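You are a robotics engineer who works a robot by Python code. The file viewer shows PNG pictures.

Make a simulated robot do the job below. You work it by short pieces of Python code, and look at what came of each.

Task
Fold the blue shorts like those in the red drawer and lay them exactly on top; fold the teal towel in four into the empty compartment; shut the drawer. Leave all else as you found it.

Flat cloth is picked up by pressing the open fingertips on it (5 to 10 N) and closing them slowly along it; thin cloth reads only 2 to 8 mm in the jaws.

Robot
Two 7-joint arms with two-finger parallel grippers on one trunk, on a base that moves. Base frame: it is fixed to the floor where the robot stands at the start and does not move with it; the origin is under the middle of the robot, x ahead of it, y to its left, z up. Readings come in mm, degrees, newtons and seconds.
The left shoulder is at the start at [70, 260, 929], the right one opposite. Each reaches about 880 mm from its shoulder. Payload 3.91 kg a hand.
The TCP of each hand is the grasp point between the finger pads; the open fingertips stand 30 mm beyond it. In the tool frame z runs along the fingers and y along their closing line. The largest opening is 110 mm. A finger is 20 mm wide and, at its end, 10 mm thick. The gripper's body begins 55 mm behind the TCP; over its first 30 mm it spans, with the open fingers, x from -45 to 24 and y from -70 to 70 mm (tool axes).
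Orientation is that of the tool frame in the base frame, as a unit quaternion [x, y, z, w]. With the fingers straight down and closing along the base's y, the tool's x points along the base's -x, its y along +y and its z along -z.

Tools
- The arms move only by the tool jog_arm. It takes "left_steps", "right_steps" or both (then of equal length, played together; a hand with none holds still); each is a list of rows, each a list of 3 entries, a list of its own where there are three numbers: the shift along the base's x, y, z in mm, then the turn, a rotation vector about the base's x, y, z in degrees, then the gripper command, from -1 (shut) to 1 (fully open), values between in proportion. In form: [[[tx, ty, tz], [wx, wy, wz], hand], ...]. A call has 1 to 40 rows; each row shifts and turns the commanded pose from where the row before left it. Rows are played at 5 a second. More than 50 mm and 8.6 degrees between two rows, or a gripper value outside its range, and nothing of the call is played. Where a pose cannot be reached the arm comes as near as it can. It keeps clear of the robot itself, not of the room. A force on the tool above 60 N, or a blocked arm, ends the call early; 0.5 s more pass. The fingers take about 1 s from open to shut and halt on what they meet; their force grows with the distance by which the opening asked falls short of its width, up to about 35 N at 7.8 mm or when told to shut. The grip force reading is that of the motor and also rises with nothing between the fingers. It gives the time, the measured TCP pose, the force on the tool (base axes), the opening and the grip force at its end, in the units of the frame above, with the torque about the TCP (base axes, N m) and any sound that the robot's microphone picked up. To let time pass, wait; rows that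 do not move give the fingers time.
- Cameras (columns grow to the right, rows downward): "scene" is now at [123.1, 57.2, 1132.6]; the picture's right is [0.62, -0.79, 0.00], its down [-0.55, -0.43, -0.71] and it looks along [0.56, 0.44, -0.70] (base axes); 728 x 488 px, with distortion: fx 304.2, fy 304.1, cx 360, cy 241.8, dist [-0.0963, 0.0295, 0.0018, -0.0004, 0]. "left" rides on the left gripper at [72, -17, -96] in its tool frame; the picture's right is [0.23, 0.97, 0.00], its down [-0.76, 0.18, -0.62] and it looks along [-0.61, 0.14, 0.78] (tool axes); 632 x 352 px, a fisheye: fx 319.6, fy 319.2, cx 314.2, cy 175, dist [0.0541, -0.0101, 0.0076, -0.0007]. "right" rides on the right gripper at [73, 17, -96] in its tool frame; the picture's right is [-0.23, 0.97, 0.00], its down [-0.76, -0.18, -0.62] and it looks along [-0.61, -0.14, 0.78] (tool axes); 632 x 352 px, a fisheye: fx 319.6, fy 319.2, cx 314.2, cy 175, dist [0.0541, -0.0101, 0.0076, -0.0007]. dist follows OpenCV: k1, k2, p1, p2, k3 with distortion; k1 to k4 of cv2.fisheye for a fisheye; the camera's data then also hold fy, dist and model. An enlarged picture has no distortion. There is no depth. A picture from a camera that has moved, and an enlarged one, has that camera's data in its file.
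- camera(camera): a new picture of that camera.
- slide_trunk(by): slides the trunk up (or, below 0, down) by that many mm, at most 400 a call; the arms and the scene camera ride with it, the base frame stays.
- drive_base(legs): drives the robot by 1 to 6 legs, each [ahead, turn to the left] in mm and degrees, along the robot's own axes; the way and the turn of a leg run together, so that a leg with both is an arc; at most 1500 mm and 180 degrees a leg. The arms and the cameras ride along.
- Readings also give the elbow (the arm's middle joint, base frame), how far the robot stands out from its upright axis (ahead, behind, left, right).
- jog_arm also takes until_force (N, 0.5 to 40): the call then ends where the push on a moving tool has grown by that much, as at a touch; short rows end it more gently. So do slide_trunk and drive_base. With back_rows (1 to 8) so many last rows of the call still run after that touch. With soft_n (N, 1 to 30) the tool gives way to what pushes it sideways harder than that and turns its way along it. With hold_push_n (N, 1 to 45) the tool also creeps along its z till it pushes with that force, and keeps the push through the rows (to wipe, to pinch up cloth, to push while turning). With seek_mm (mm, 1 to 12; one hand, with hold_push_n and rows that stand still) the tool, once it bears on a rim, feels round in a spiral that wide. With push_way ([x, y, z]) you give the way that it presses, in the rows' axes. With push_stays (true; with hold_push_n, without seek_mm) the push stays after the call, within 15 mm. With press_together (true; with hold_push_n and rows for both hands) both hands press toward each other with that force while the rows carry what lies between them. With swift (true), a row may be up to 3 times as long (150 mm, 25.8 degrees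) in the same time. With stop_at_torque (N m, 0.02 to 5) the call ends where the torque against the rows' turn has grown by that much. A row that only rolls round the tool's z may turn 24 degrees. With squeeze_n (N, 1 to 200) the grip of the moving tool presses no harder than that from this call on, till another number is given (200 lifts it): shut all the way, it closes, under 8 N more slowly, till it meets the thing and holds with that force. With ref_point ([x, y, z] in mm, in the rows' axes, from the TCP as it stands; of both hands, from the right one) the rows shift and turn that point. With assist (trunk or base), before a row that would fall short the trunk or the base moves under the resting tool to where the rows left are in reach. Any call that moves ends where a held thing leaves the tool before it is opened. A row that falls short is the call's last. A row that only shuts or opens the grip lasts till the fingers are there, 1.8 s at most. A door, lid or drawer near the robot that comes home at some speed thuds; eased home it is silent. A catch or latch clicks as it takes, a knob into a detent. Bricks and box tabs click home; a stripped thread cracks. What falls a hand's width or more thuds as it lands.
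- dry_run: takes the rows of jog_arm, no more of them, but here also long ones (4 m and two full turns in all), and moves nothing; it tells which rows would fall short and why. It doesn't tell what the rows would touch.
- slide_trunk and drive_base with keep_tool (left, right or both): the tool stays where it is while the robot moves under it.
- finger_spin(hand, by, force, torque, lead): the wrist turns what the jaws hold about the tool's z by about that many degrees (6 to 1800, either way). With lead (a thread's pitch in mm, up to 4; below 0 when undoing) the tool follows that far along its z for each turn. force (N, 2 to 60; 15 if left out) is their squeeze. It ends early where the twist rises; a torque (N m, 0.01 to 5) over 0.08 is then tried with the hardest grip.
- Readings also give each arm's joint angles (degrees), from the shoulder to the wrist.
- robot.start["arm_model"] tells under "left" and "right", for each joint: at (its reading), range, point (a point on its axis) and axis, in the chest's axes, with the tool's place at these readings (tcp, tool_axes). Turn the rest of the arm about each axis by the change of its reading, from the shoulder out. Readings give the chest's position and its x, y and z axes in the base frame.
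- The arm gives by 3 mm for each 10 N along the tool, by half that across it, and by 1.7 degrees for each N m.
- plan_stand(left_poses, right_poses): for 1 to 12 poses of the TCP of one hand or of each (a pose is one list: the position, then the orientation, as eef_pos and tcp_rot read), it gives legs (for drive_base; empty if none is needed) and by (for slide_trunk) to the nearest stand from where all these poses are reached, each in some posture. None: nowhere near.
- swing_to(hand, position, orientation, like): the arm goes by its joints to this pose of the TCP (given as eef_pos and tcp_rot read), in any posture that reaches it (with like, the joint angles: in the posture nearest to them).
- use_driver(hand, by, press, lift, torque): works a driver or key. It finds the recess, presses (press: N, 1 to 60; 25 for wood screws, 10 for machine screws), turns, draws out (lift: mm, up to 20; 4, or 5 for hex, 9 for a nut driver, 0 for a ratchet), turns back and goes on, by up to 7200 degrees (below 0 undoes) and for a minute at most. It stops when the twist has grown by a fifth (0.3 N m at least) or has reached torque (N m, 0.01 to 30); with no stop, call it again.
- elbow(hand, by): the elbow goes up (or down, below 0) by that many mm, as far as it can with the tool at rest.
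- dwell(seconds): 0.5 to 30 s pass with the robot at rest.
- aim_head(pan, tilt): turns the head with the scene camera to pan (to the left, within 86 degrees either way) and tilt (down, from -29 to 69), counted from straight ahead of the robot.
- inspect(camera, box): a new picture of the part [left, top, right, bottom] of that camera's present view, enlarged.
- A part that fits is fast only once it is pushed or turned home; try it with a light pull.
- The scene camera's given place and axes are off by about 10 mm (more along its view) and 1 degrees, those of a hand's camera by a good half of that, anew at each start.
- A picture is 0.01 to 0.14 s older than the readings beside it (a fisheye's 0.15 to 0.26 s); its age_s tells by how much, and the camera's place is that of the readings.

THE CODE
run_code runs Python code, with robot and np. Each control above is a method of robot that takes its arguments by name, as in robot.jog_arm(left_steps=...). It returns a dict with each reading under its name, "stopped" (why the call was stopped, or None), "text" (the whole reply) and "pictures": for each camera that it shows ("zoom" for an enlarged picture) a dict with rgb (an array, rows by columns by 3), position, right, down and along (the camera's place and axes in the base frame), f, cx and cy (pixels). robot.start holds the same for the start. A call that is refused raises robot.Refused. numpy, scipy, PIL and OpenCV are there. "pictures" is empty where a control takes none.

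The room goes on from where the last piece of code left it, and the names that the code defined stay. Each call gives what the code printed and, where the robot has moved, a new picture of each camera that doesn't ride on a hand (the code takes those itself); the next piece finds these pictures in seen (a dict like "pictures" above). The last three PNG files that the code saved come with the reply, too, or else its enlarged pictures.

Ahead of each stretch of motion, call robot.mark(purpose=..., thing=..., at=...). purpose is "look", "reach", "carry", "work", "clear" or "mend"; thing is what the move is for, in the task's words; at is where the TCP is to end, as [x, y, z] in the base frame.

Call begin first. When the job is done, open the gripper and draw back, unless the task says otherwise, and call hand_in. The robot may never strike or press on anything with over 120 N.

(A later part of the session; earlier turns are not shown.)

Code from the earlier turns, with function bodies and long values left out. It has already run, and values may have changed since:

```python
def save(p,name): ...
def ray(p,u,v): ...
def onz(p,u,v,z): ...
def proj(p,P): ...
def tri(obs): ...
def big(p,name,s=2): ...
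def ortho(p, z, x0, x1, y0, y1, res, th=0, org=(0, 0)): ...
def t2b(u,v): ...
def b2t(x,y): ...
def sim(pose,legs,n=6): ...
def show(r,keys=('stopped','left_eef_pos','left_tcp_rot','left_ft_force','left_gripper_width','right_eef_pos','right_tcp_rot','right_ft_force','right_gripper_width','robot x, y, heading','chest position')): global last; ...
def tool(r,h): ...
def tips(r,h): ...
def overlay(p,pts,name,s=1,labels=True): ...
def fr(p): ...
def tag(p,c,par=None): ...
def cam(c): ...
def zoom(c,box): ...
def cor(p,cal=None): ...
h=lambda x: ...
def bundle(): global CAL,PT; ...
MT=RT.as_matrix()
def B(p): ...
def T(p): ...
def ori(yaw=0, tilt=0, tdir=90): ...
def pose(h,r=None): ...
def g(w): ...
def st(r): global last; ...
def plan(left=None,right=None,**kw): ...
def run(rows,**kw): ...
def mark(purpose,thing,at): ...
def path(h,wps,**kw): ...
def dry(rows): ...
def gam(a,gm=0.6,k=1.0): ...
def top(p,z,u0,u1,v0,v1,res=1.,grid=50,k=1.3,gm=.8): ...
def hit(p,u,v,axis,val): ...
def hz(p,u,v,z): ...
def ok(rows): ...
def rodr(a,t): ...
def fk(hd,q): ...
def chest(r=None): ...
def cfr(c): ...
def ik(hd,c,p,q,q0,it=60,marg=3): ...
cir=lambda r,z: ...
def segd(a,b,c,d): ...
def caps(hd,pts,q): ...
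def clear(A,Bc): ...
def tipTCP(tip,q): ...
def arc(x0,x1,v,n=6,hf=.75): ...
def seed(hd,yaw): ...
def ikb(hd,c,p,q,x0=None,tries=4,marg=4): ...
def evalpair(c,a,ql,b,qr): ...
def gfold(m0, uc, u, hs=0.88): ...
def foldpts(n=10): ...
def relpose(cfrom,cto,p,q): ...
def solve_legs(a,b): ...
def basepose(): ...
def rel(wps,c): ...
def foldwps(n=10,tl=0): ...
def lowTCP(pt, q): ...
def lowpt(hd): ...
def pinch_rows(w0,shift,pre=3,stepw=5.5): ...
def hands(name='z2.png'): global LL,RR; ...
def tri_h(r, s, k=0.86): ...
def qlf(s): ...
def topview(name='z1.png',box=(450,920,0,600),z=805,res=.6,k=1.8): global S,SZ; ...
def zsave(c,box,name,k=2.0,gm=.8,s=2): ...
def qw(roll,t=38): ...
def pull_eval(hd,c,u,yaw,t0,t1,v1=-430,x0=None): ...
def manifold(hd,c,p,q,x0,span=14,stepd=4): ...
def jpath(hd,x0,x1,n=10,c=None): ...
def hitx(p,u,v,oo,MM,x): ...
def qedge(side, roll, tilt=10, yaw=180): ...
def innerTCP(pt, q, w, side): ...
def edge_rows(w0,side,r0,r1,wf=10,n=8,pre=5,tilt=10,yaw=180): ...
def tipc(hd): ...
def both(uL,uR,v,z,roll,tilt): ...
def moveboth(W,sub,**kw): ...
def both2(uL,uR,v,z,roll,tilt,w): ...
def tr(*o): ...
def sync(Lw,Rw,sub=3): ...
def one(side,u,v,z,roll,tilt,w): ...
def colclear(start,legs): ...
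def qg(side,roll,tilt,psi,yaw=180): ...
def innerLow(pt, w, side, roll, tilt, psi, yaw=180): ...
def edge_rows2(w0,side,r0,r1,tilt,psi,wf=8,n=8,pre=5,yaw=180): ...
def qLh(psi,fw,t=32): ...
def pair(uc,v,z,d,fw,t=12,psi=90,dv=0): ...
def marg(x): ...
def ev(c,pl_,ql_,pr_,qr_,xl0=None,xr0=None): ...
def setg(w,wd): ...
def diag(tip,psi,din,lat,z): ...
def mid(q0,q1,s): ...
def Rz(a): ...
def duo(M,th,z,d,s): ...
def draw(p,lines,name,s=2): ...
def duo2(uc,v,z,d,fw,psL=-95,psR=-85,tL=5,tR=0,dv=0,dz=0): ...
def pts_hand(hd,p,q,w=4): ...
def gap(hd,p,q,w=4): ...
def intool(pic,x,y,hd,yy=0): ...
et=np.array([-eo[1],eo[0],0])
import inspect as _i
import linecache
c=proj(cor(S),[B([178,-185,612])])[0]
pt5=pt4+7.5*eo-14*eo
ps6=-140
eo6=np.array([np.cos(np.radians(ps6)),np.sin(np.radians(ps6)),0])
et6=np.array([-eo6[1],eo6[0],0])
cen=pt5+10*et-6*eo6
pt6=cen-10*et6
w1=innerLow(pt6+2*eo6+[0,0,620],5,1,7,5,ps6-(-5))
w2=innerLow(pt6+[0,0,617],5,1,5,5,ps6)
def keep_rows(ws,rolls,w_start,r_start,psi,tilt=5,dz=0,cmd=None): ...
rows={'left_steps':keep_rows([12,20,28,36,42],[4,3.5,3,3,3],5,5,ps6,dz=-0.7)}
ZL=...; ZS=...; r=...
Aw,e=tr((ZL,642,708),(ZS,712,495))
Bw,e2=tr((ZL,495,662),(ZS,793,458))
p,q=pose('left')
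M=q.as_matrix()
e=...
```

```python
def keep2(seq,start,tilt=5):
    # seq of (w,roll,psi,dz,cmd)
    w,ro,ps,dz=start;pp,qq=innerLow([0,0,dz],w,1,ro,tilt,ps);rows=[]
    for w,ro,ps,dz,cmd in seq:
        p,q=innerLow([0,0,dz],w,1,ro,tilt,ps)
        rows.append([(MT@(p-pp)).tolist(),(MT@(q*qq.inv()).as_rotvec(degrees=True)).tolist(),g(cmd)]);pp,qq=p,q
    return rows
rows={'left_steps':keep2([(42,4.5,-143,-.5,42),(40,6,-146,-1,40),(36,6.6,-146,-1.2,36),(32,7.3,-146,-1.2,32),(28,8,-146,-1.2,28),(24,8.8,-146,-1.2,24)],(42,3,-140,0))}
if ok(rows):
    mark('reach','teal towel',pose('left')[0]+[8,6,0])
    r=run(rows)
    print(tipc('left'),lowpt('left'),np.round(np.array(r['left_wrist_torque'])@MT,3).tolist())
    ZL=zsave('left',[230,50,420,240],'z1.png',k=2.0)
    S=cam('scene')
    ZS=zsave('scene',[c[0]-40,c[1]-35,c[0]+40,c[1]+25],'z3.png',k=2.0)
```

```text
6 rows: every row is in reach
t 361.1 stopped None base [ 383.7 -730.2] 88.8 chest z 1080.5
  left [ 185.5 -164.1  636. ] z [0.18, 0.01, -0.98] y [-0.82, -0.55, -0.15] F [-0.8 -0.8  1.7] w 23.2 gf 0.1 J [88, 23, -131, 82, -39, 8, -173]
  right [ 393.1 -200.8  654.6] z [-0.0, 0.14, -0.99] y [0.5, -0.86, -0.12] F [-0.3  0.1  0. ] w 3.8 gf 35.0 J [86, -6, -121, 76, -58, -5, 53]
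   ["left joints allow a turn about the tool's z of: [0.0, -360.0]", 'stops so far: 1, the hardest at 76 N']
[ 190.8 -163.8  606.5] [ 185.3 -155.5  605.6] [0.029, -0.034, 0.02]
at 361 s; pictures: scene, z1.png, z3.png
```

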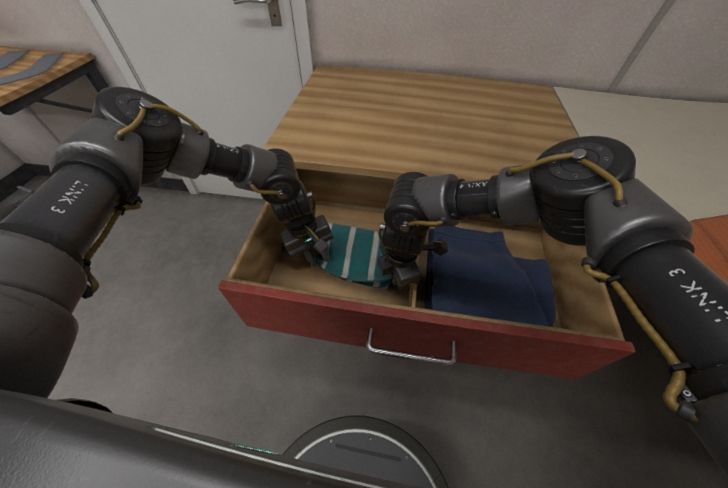

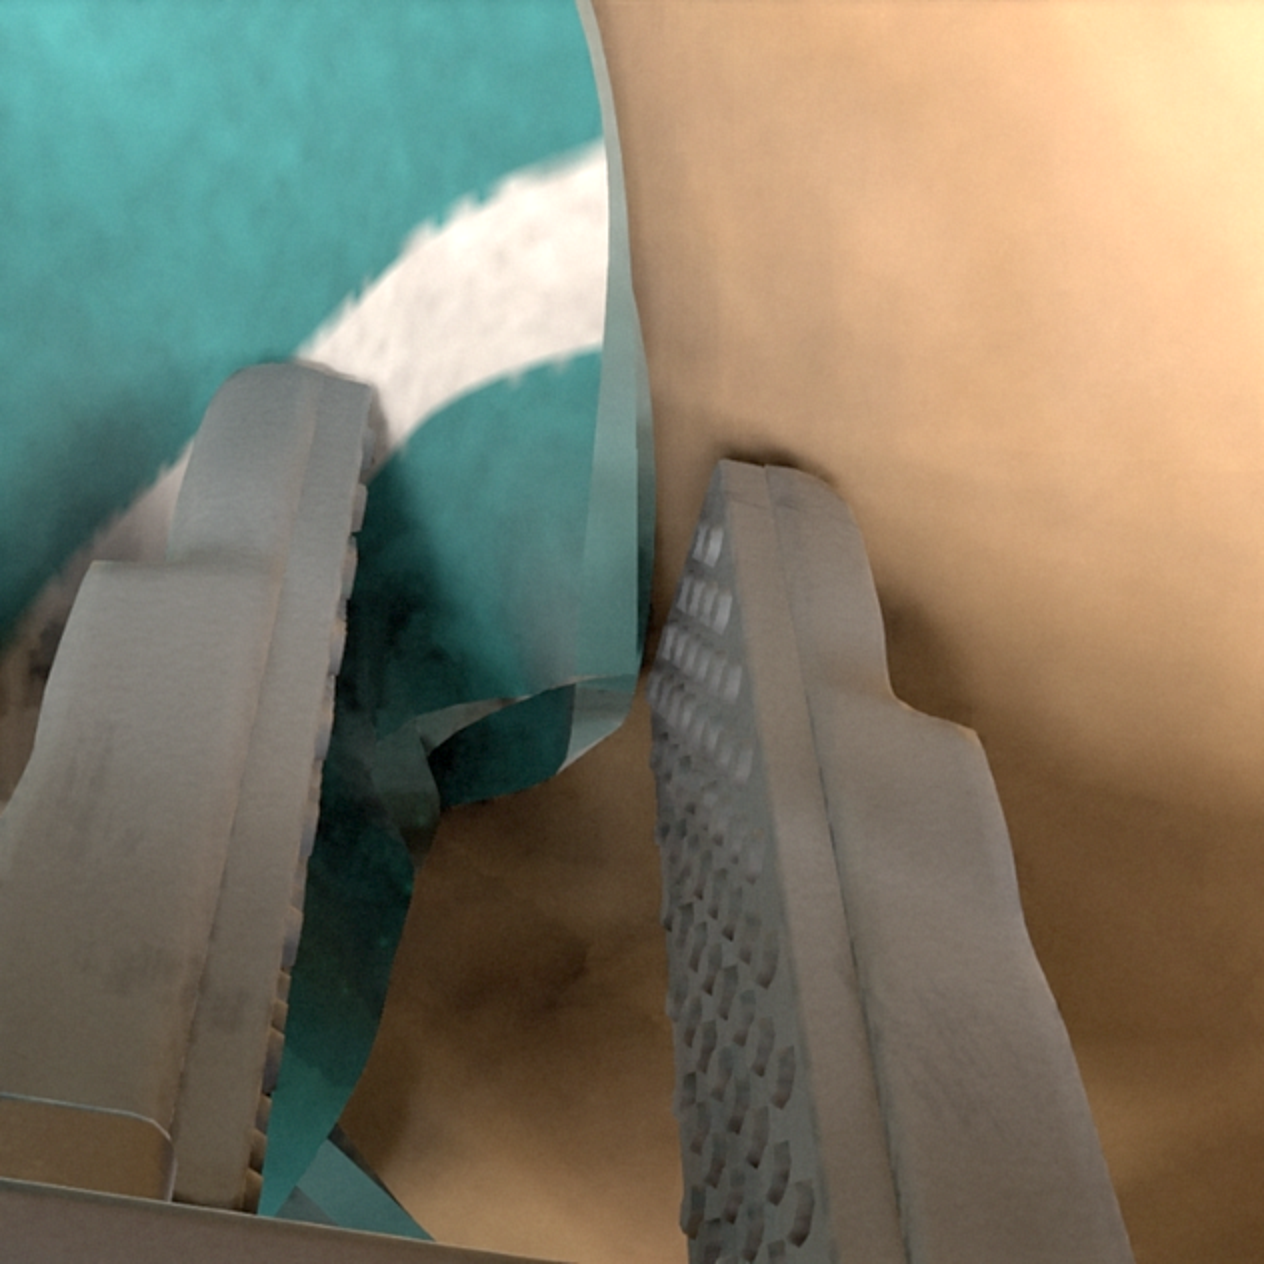

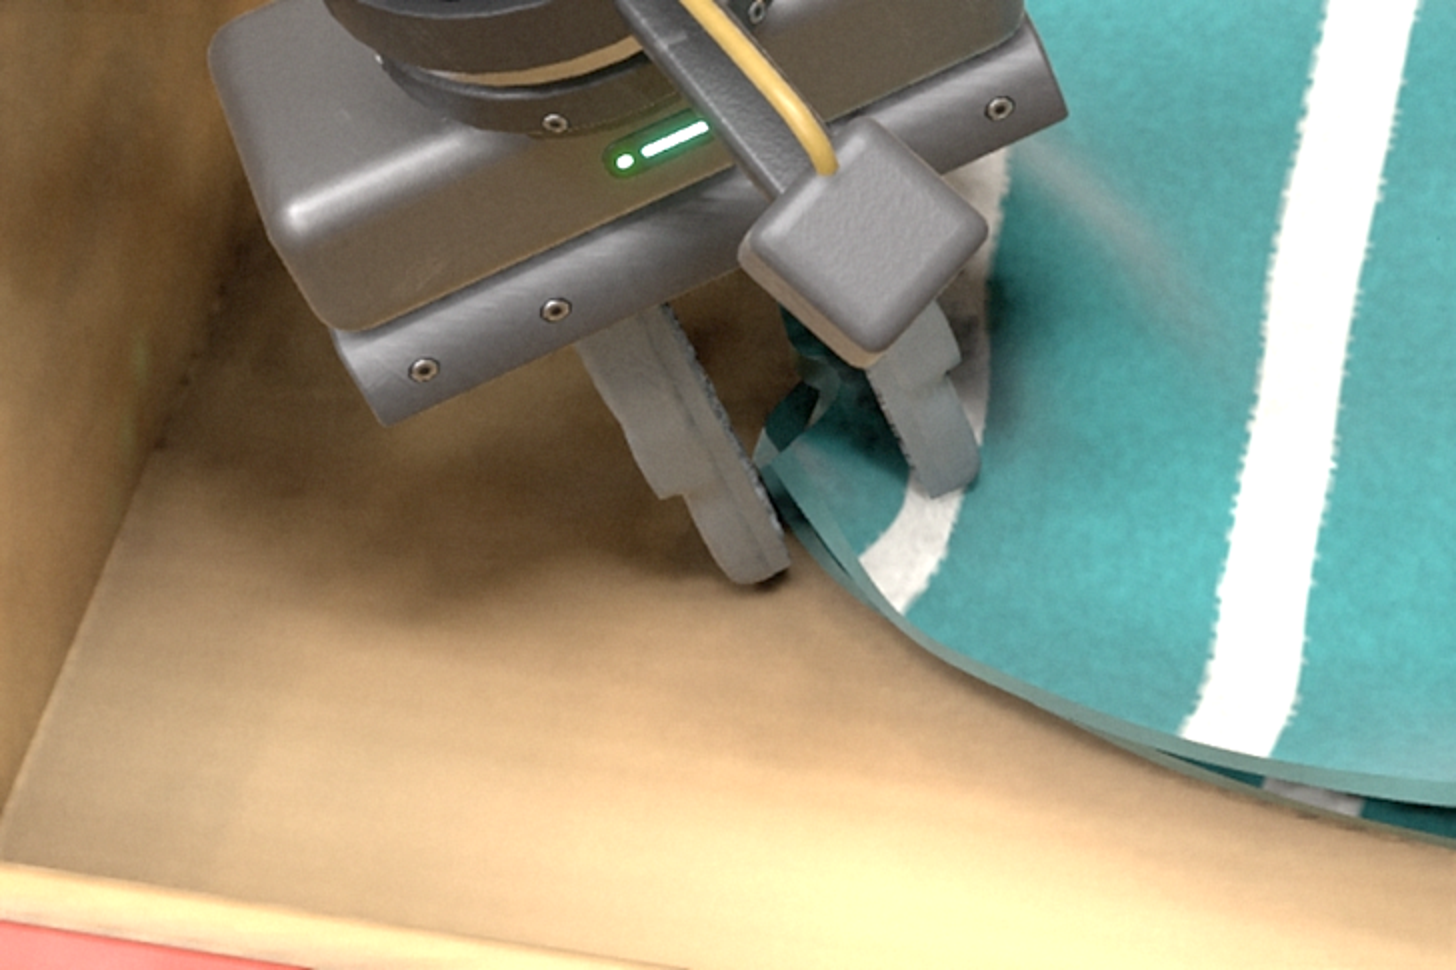

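```python
rows={'left_steps':keep2([(20,9.6,-145,-1.8,20),(16,10.6,-144,-2,16),(12,11.8,-143,-2,12),(9,13,-142,-2,7),(8,13,-142,-2,0),(8,13,-142,-2,0)],(24,8.8,-146,-1.2))}
if ok(rows):
    r=run(rows)
    print(tipc('left'),lowpt('left'),np.round(np.array(r['left_wrist_torque'])@MT,3).tolist())
    ZL=zsave('left',[230,50,420,240],'z1.png',k=2.0)
    S=cam('scene')
    ZS=zsave('scene',[c[0]-40,c[1]-35,c[0]+40,c[1]+25],'z3.png',k=2.0)
```

```text
6 rows: every row is in reach
t 367.6 stopped None base [ 383.6 -730.1] 88.8 chest z 1080.5
  left [ 191.  -161.9  635.8] z [0.23, 0.07, -0.97] y [-0.77, -0.6, -0.23] F [-1.  -0.6  2.8] w 7.4 gf 5.3 J [87, 25, -129, 84, -36, 4, -170]
  right [ 393.1 -200.9  654.6] z [-0.0, 0.14, -0.99] y [0.5, -0.86, -0.12] F [-0.2  0.1  0.1] w 3.8 gf 35.1 J [86, -6, -121, 76, -58, -5, 53]
   ["left joints allow a turn about the tool's z of: [10.0, -360.0]", 'stops so far: 1, the hardest at 76 N']
[ 197.9 -159.8  606.7] [ 191.9 -151.8  605.8] [0.045, 0.003, 0.03]
at 368 s; pictures: scene, z1.png, z3.png
```

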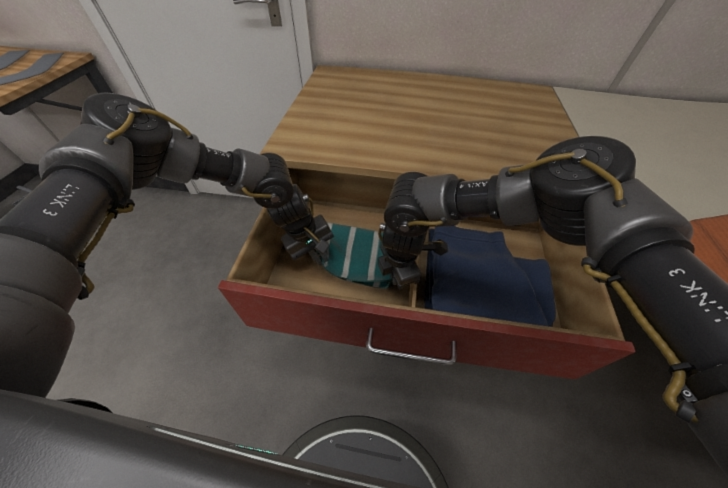

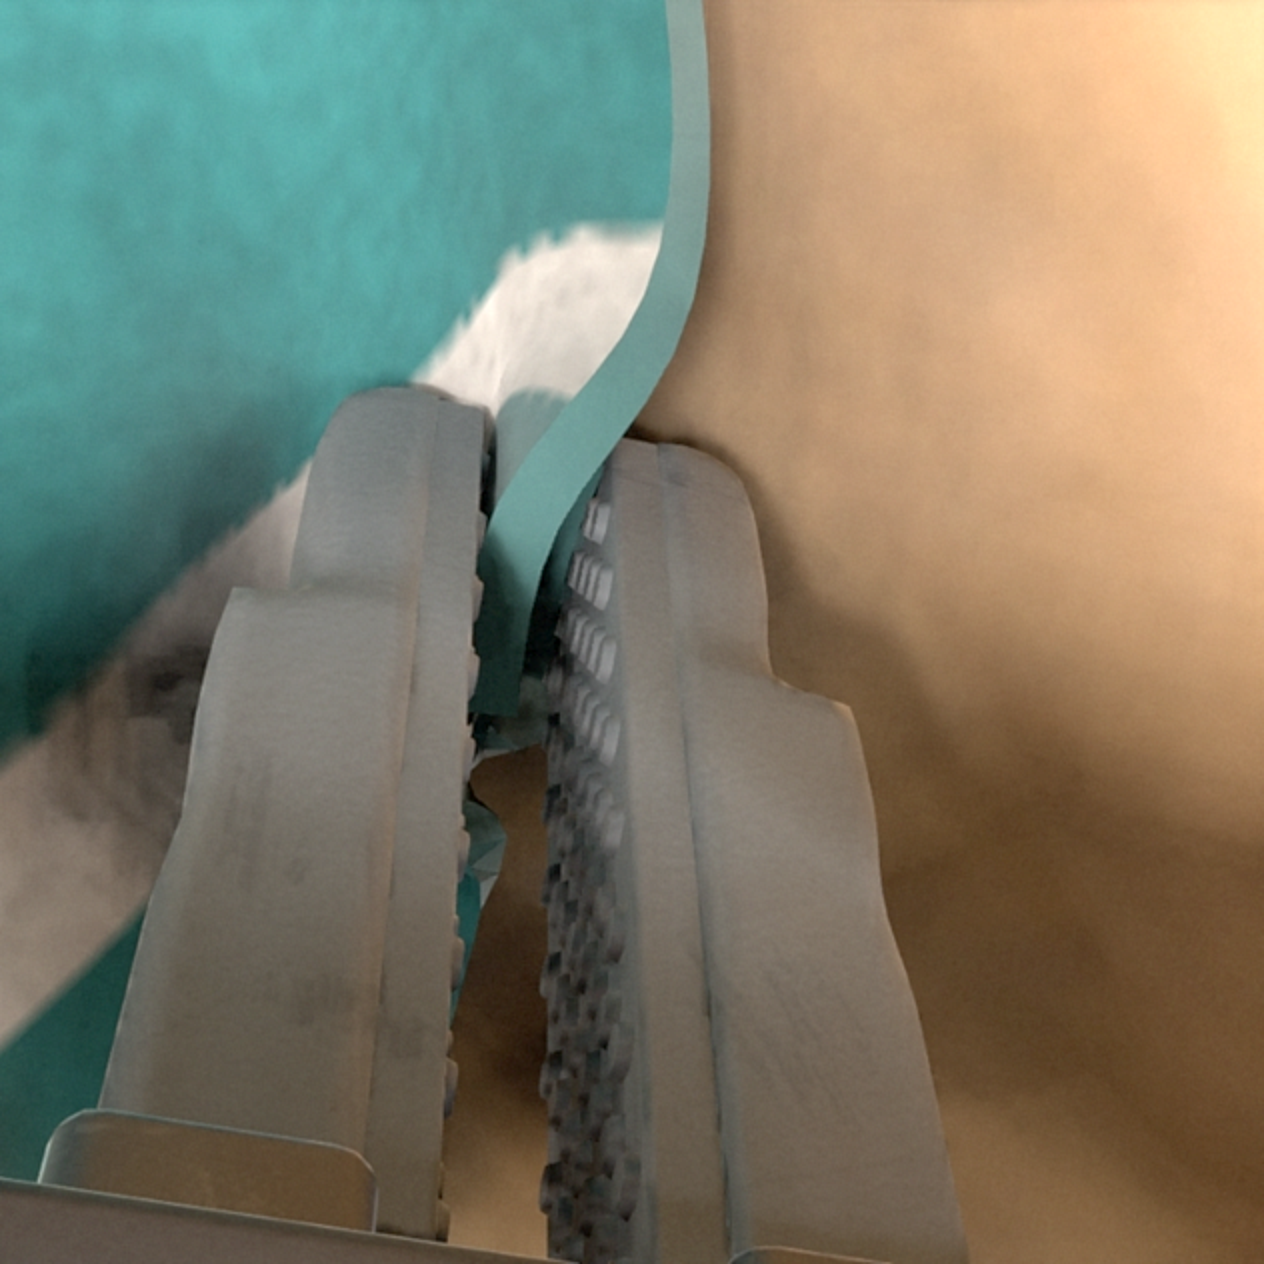

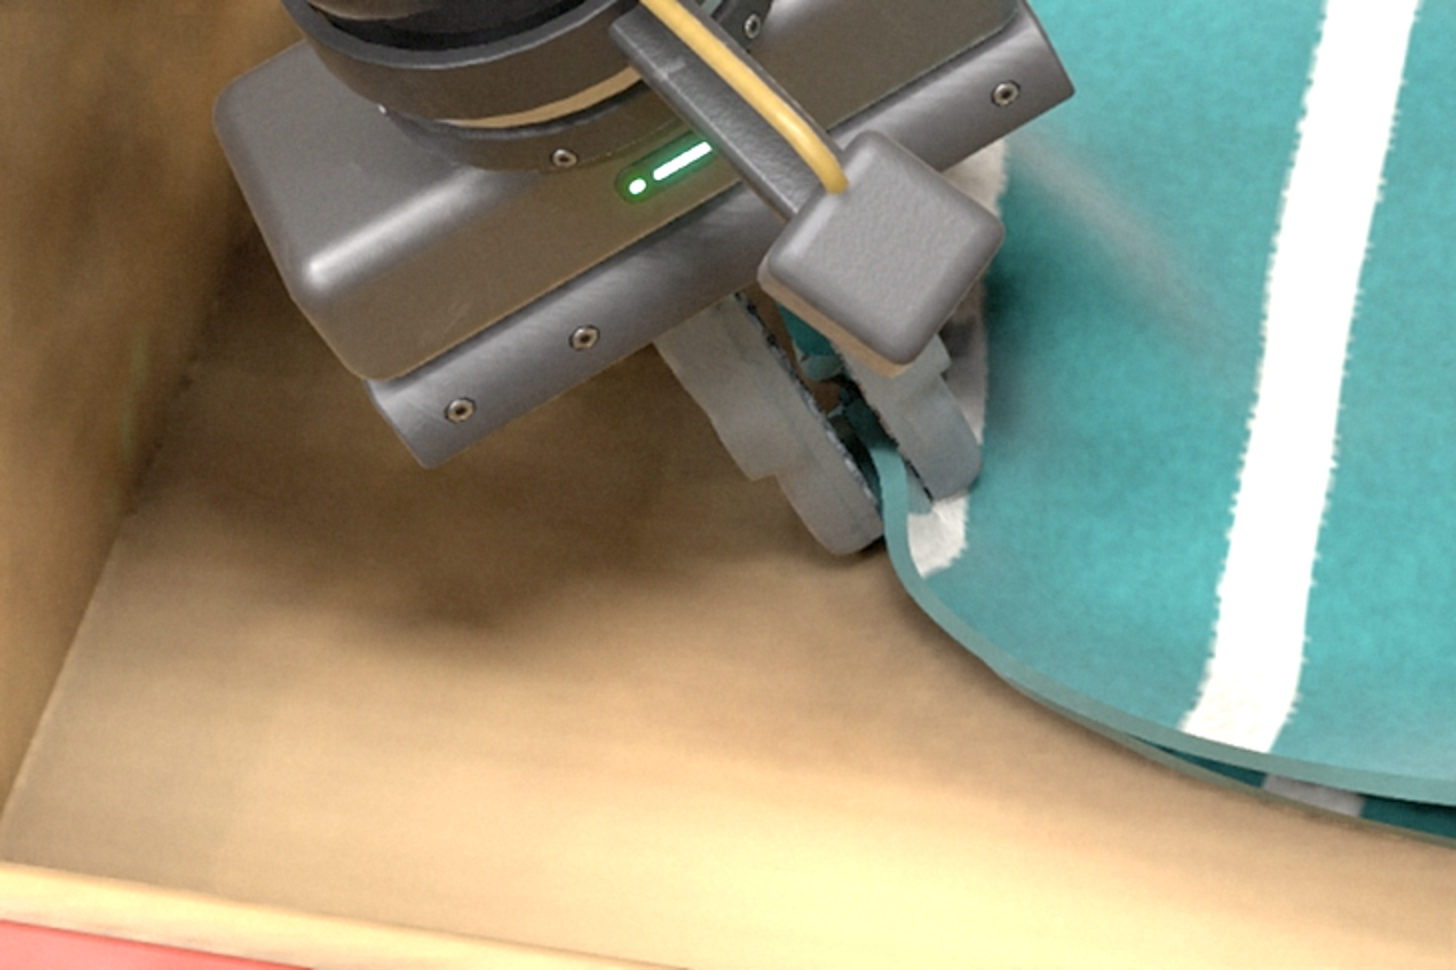

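```python
p0,q0=pose('left');mark('work','teal towel',p0+[-8,-12,35])
r=run({'left_steps':[[(MT@np.array(d,float)).tolist(),[0,0,0],-1] for d in ([0,0,2],[0,0,2],[0,0,3],[-1,-1,5],[-3,-4,10],[-4,-7,13])]})
print(tipc('left'))
ZL=zsave('left',[230,30,420,220],'z1.png',k=2.0)
S=cam('scene')
ZS=zsave('scene',[c[0]-40,c[1]-35,c[0]+40,c[1]+25],'z3.png',k=2.0)
```

```text
t 369.3 stopped None base [ 383.6 -730.1] 88.8 chest z 1080.4
  left [ 184.2 -173.3  669.7] z [0.23, 0.07, -0.97] y [-0.77, -0.6, -0.23] F [ 0.1  0.1 -1. ] w 4.4 gf 34.8 J [92, 28, -128, 91, -38, 3, -168]
  right [ 393.2 -200.6  654.4] z [-0.0, 0.14, -0.99] y [0.5, -0.86, -0.12] F [-0.   0.2 -0.2] w 3.8 gf 35.1 J [86, -6, -121, 76, -58, -5, 53]
   ["left joints allow a turn about the tool's z of: [10.0, -360.0]", 'stops so far: 1, the hardest at 76 N']
[ 191.2 -171.3  640.6]
at 369 s; pictures: scene, z1.png, z3.png
```

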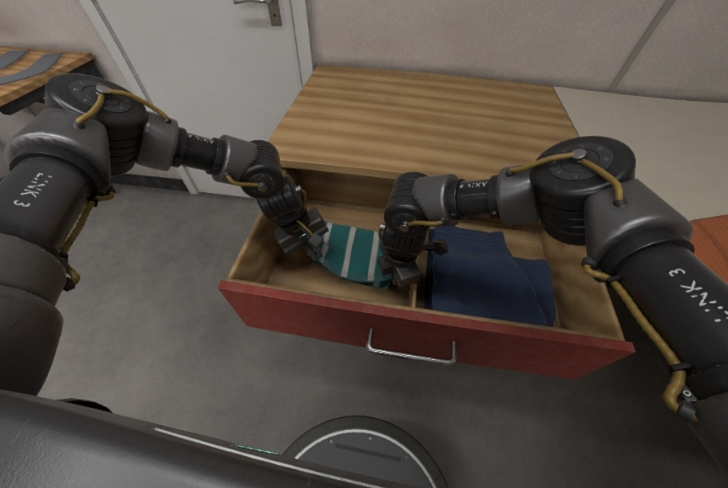

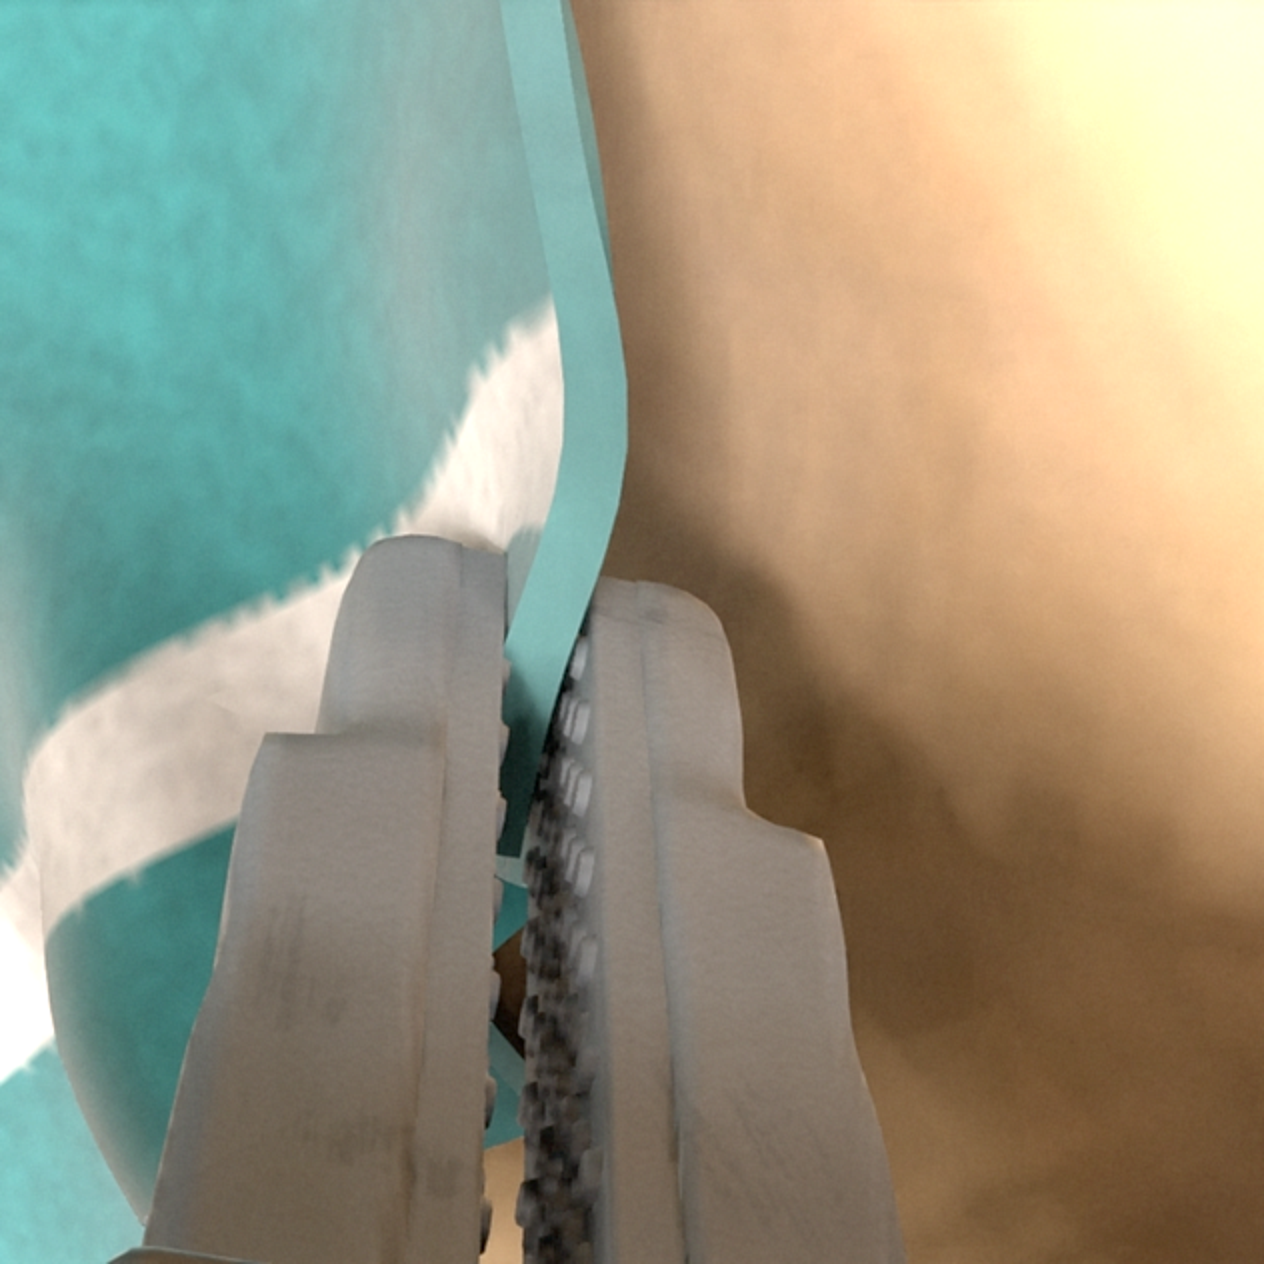

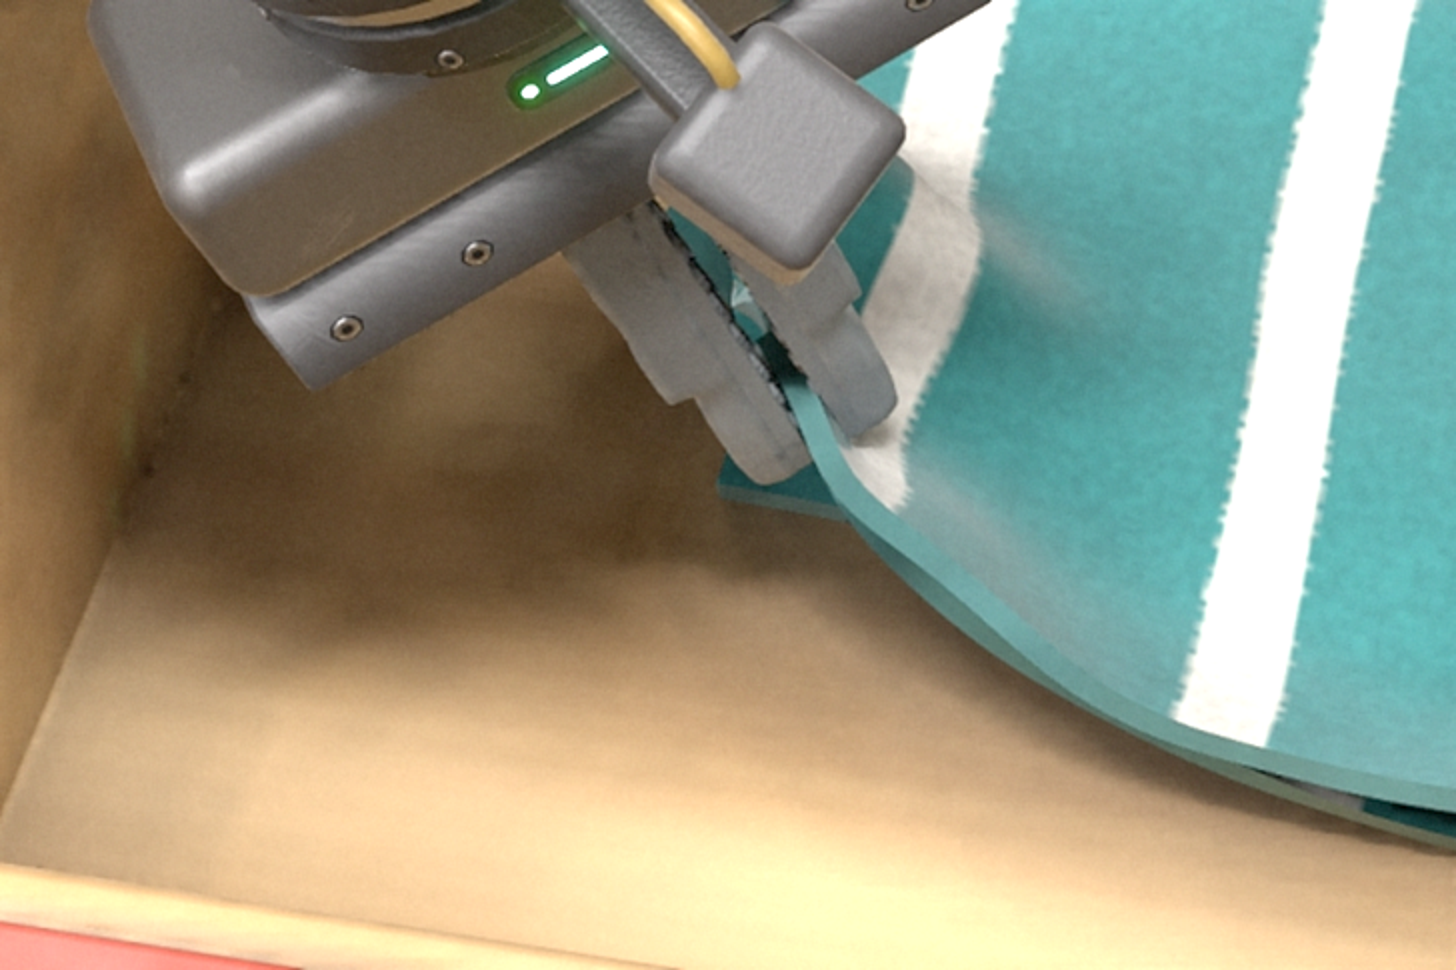

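```python
print(hz(ZS,360,245,605),hz(ZS,424,258,605))
ZS2=zsave('scene',[c[0]-12,c[1]-18,c[0]+22,c[1]+14],'z3.png',k=2.6,gm=.7)
ZL2=zsave('left',[130,100,400,300],'z1.png',k=2.2,gm=.7)
topview('z2.png',box=(60,460,-340,20),z=608,res=.4)
```

```text
[ 170.  -166.4  605. ] [ 192.  -167.9  605. ]
at 369 s; pictures: z3.png, z1.png, z2.png
```

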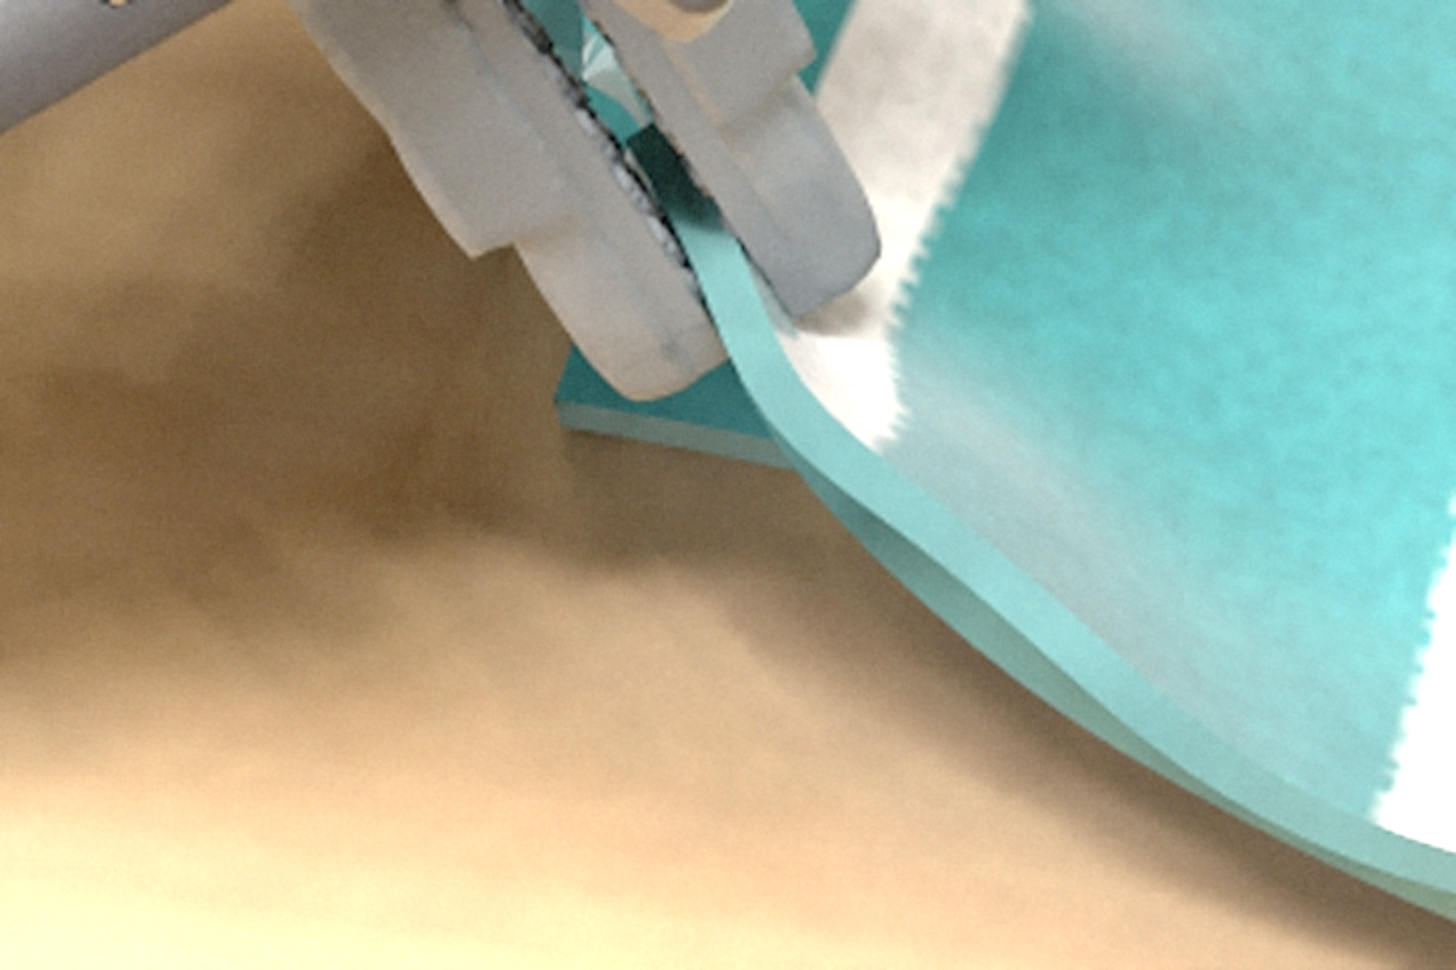

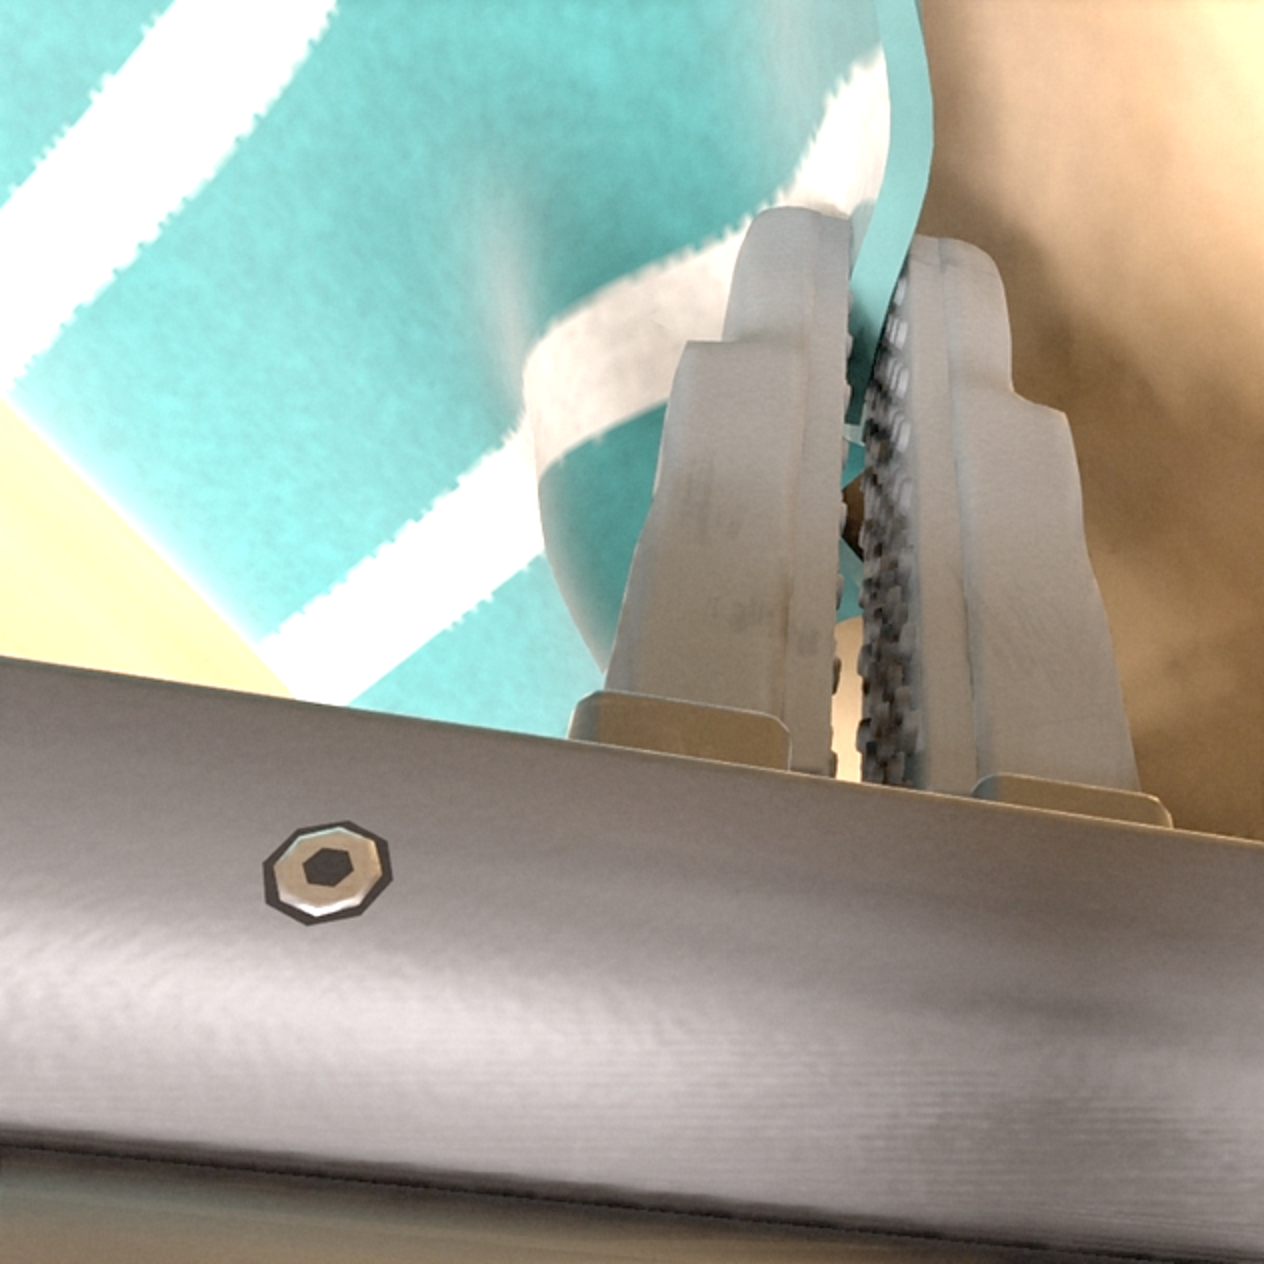

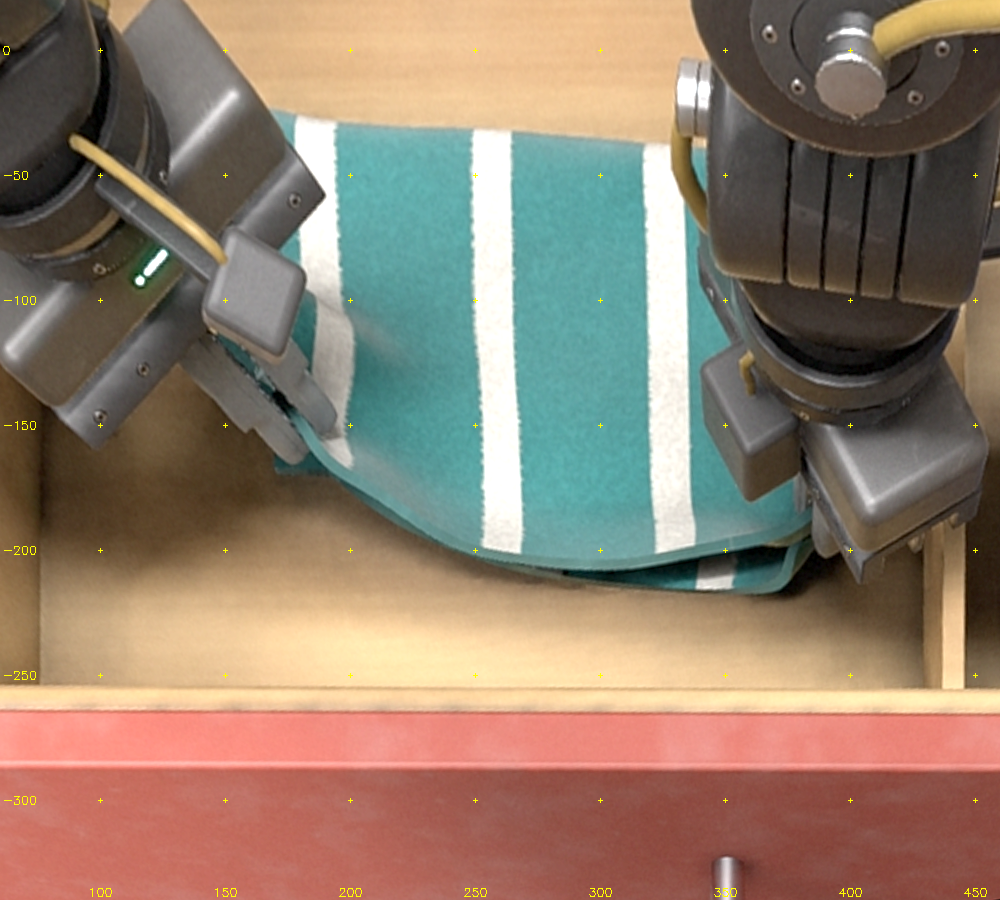

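```python
def lift_wps():
    W=[duo2(288,-195,690,208,8,psL=-130,psR=-60,tL=8),
       duo2(280,-222,770,213,9,psL=-118,psR=-60,tL=8),
       duo2(274,-255,860,216,10,psL=-108,psR=-62,tL=8),
       duo2(271,-282,928,216,10,psL=-105,psR=-65,tL=8)]
    return [w[0] for w in W],[w[1] for w in W]
Lw,Rw=lift_wps()
for a,b in zip(Lw,Rw): print(gap('left',a[0],a[1]),gap('right',b[0],b[1]))
rows=sync(Lw,Rw,[3,3,3,3]);ok(rows)
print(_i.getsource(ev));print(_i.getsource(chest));print(last['trunk travel left (down, up)'])
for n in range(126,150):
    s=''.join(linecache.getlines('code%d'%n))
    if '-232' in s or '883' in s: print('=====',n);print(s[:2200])
```

```text
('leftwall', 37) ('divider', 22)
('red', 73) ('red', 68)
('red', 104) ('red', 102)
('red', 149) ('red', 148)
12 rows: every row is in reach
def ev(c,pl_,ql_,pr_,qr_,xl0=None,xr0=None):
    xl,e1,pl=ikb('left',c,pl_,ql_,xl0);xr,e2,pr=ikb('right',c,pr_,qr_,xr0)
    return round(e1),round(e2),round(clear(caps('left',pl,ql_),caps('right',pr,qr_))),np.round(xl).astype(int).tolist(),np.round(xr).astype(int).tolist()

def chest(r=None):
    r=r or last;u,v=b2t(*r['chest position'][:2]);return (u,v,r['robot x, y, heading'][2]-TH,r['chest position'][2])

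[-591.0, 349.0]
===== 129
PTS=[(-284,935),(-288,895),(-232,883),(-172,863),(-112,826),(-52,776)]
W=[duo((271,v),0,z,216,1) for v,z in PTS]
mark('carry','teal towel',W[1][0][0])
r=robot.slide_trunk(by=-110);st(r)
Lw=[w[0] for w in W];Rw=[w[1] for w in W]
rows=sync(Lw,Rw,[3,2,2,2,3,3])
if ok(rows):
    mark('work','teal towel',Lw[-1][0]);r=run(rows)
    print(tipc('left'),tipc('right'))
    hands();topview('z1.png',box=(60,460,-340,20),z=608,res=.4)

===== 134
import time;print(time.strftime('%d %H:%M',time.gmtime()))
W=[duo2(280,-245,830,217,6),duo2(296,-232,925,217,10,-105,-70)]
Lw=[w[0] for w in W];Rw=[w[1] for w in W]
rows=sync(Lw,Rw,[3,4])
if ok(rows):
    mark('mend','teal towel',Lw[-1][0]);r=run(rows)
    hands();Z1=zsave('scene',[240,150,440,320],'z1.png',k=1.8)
at 369 s; pictures: scene
```

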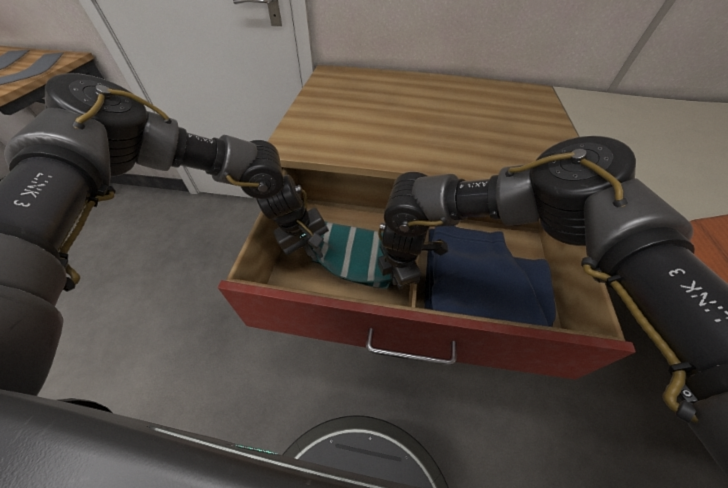

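```python
Lw,Rw=lift_wps()
mark('mend','teal towel',Lw[-1][0])
rows=sync(Lw[:1],Rw[:1],[3])
r=run(rows)
print(tipc('left'),tipc('right'))
ZL=zsave('left',[200,10,440,230],'z1.png',k=2.0)
ZS=zsave('scene',[280,205,410,300],'z3.png',k=2.2)
```

```text
t 370.4 stopped None base [ 383.7 -730.2] 88.8 chest z 1080.4
  left [ 180.  -195.8  719.8] z [0.1, 0.05, -0.99] y [-0.64, -0.76, -0.1] F [ 0.1  0.1 -0.8] w 4.4 gf 35.3 J [98, 27, -126, 100, -51, 1, -148]
  right [ 391.9 -199.1  719.8] z [0.0, 0.14, -0.99] y [0.5, -0.86, -0.12] F [-0.1 -0.1 -0.2] w 3.8 gf 34.9 J [92, -4, -116, 82, -64, -2, 56]
   ["left joints allow a turn about the tool's z of: [30.0, -330.0]", "right joints allow a turn about the tool's z of: [120.0, -240.0]", 'stops so far: 1, the hardest at 76 N']
[ 183.  -194.3  690. ] [ 392.  -194.9  690.1]
at 371 s; pictures: scene, z1.png, z3.png
```

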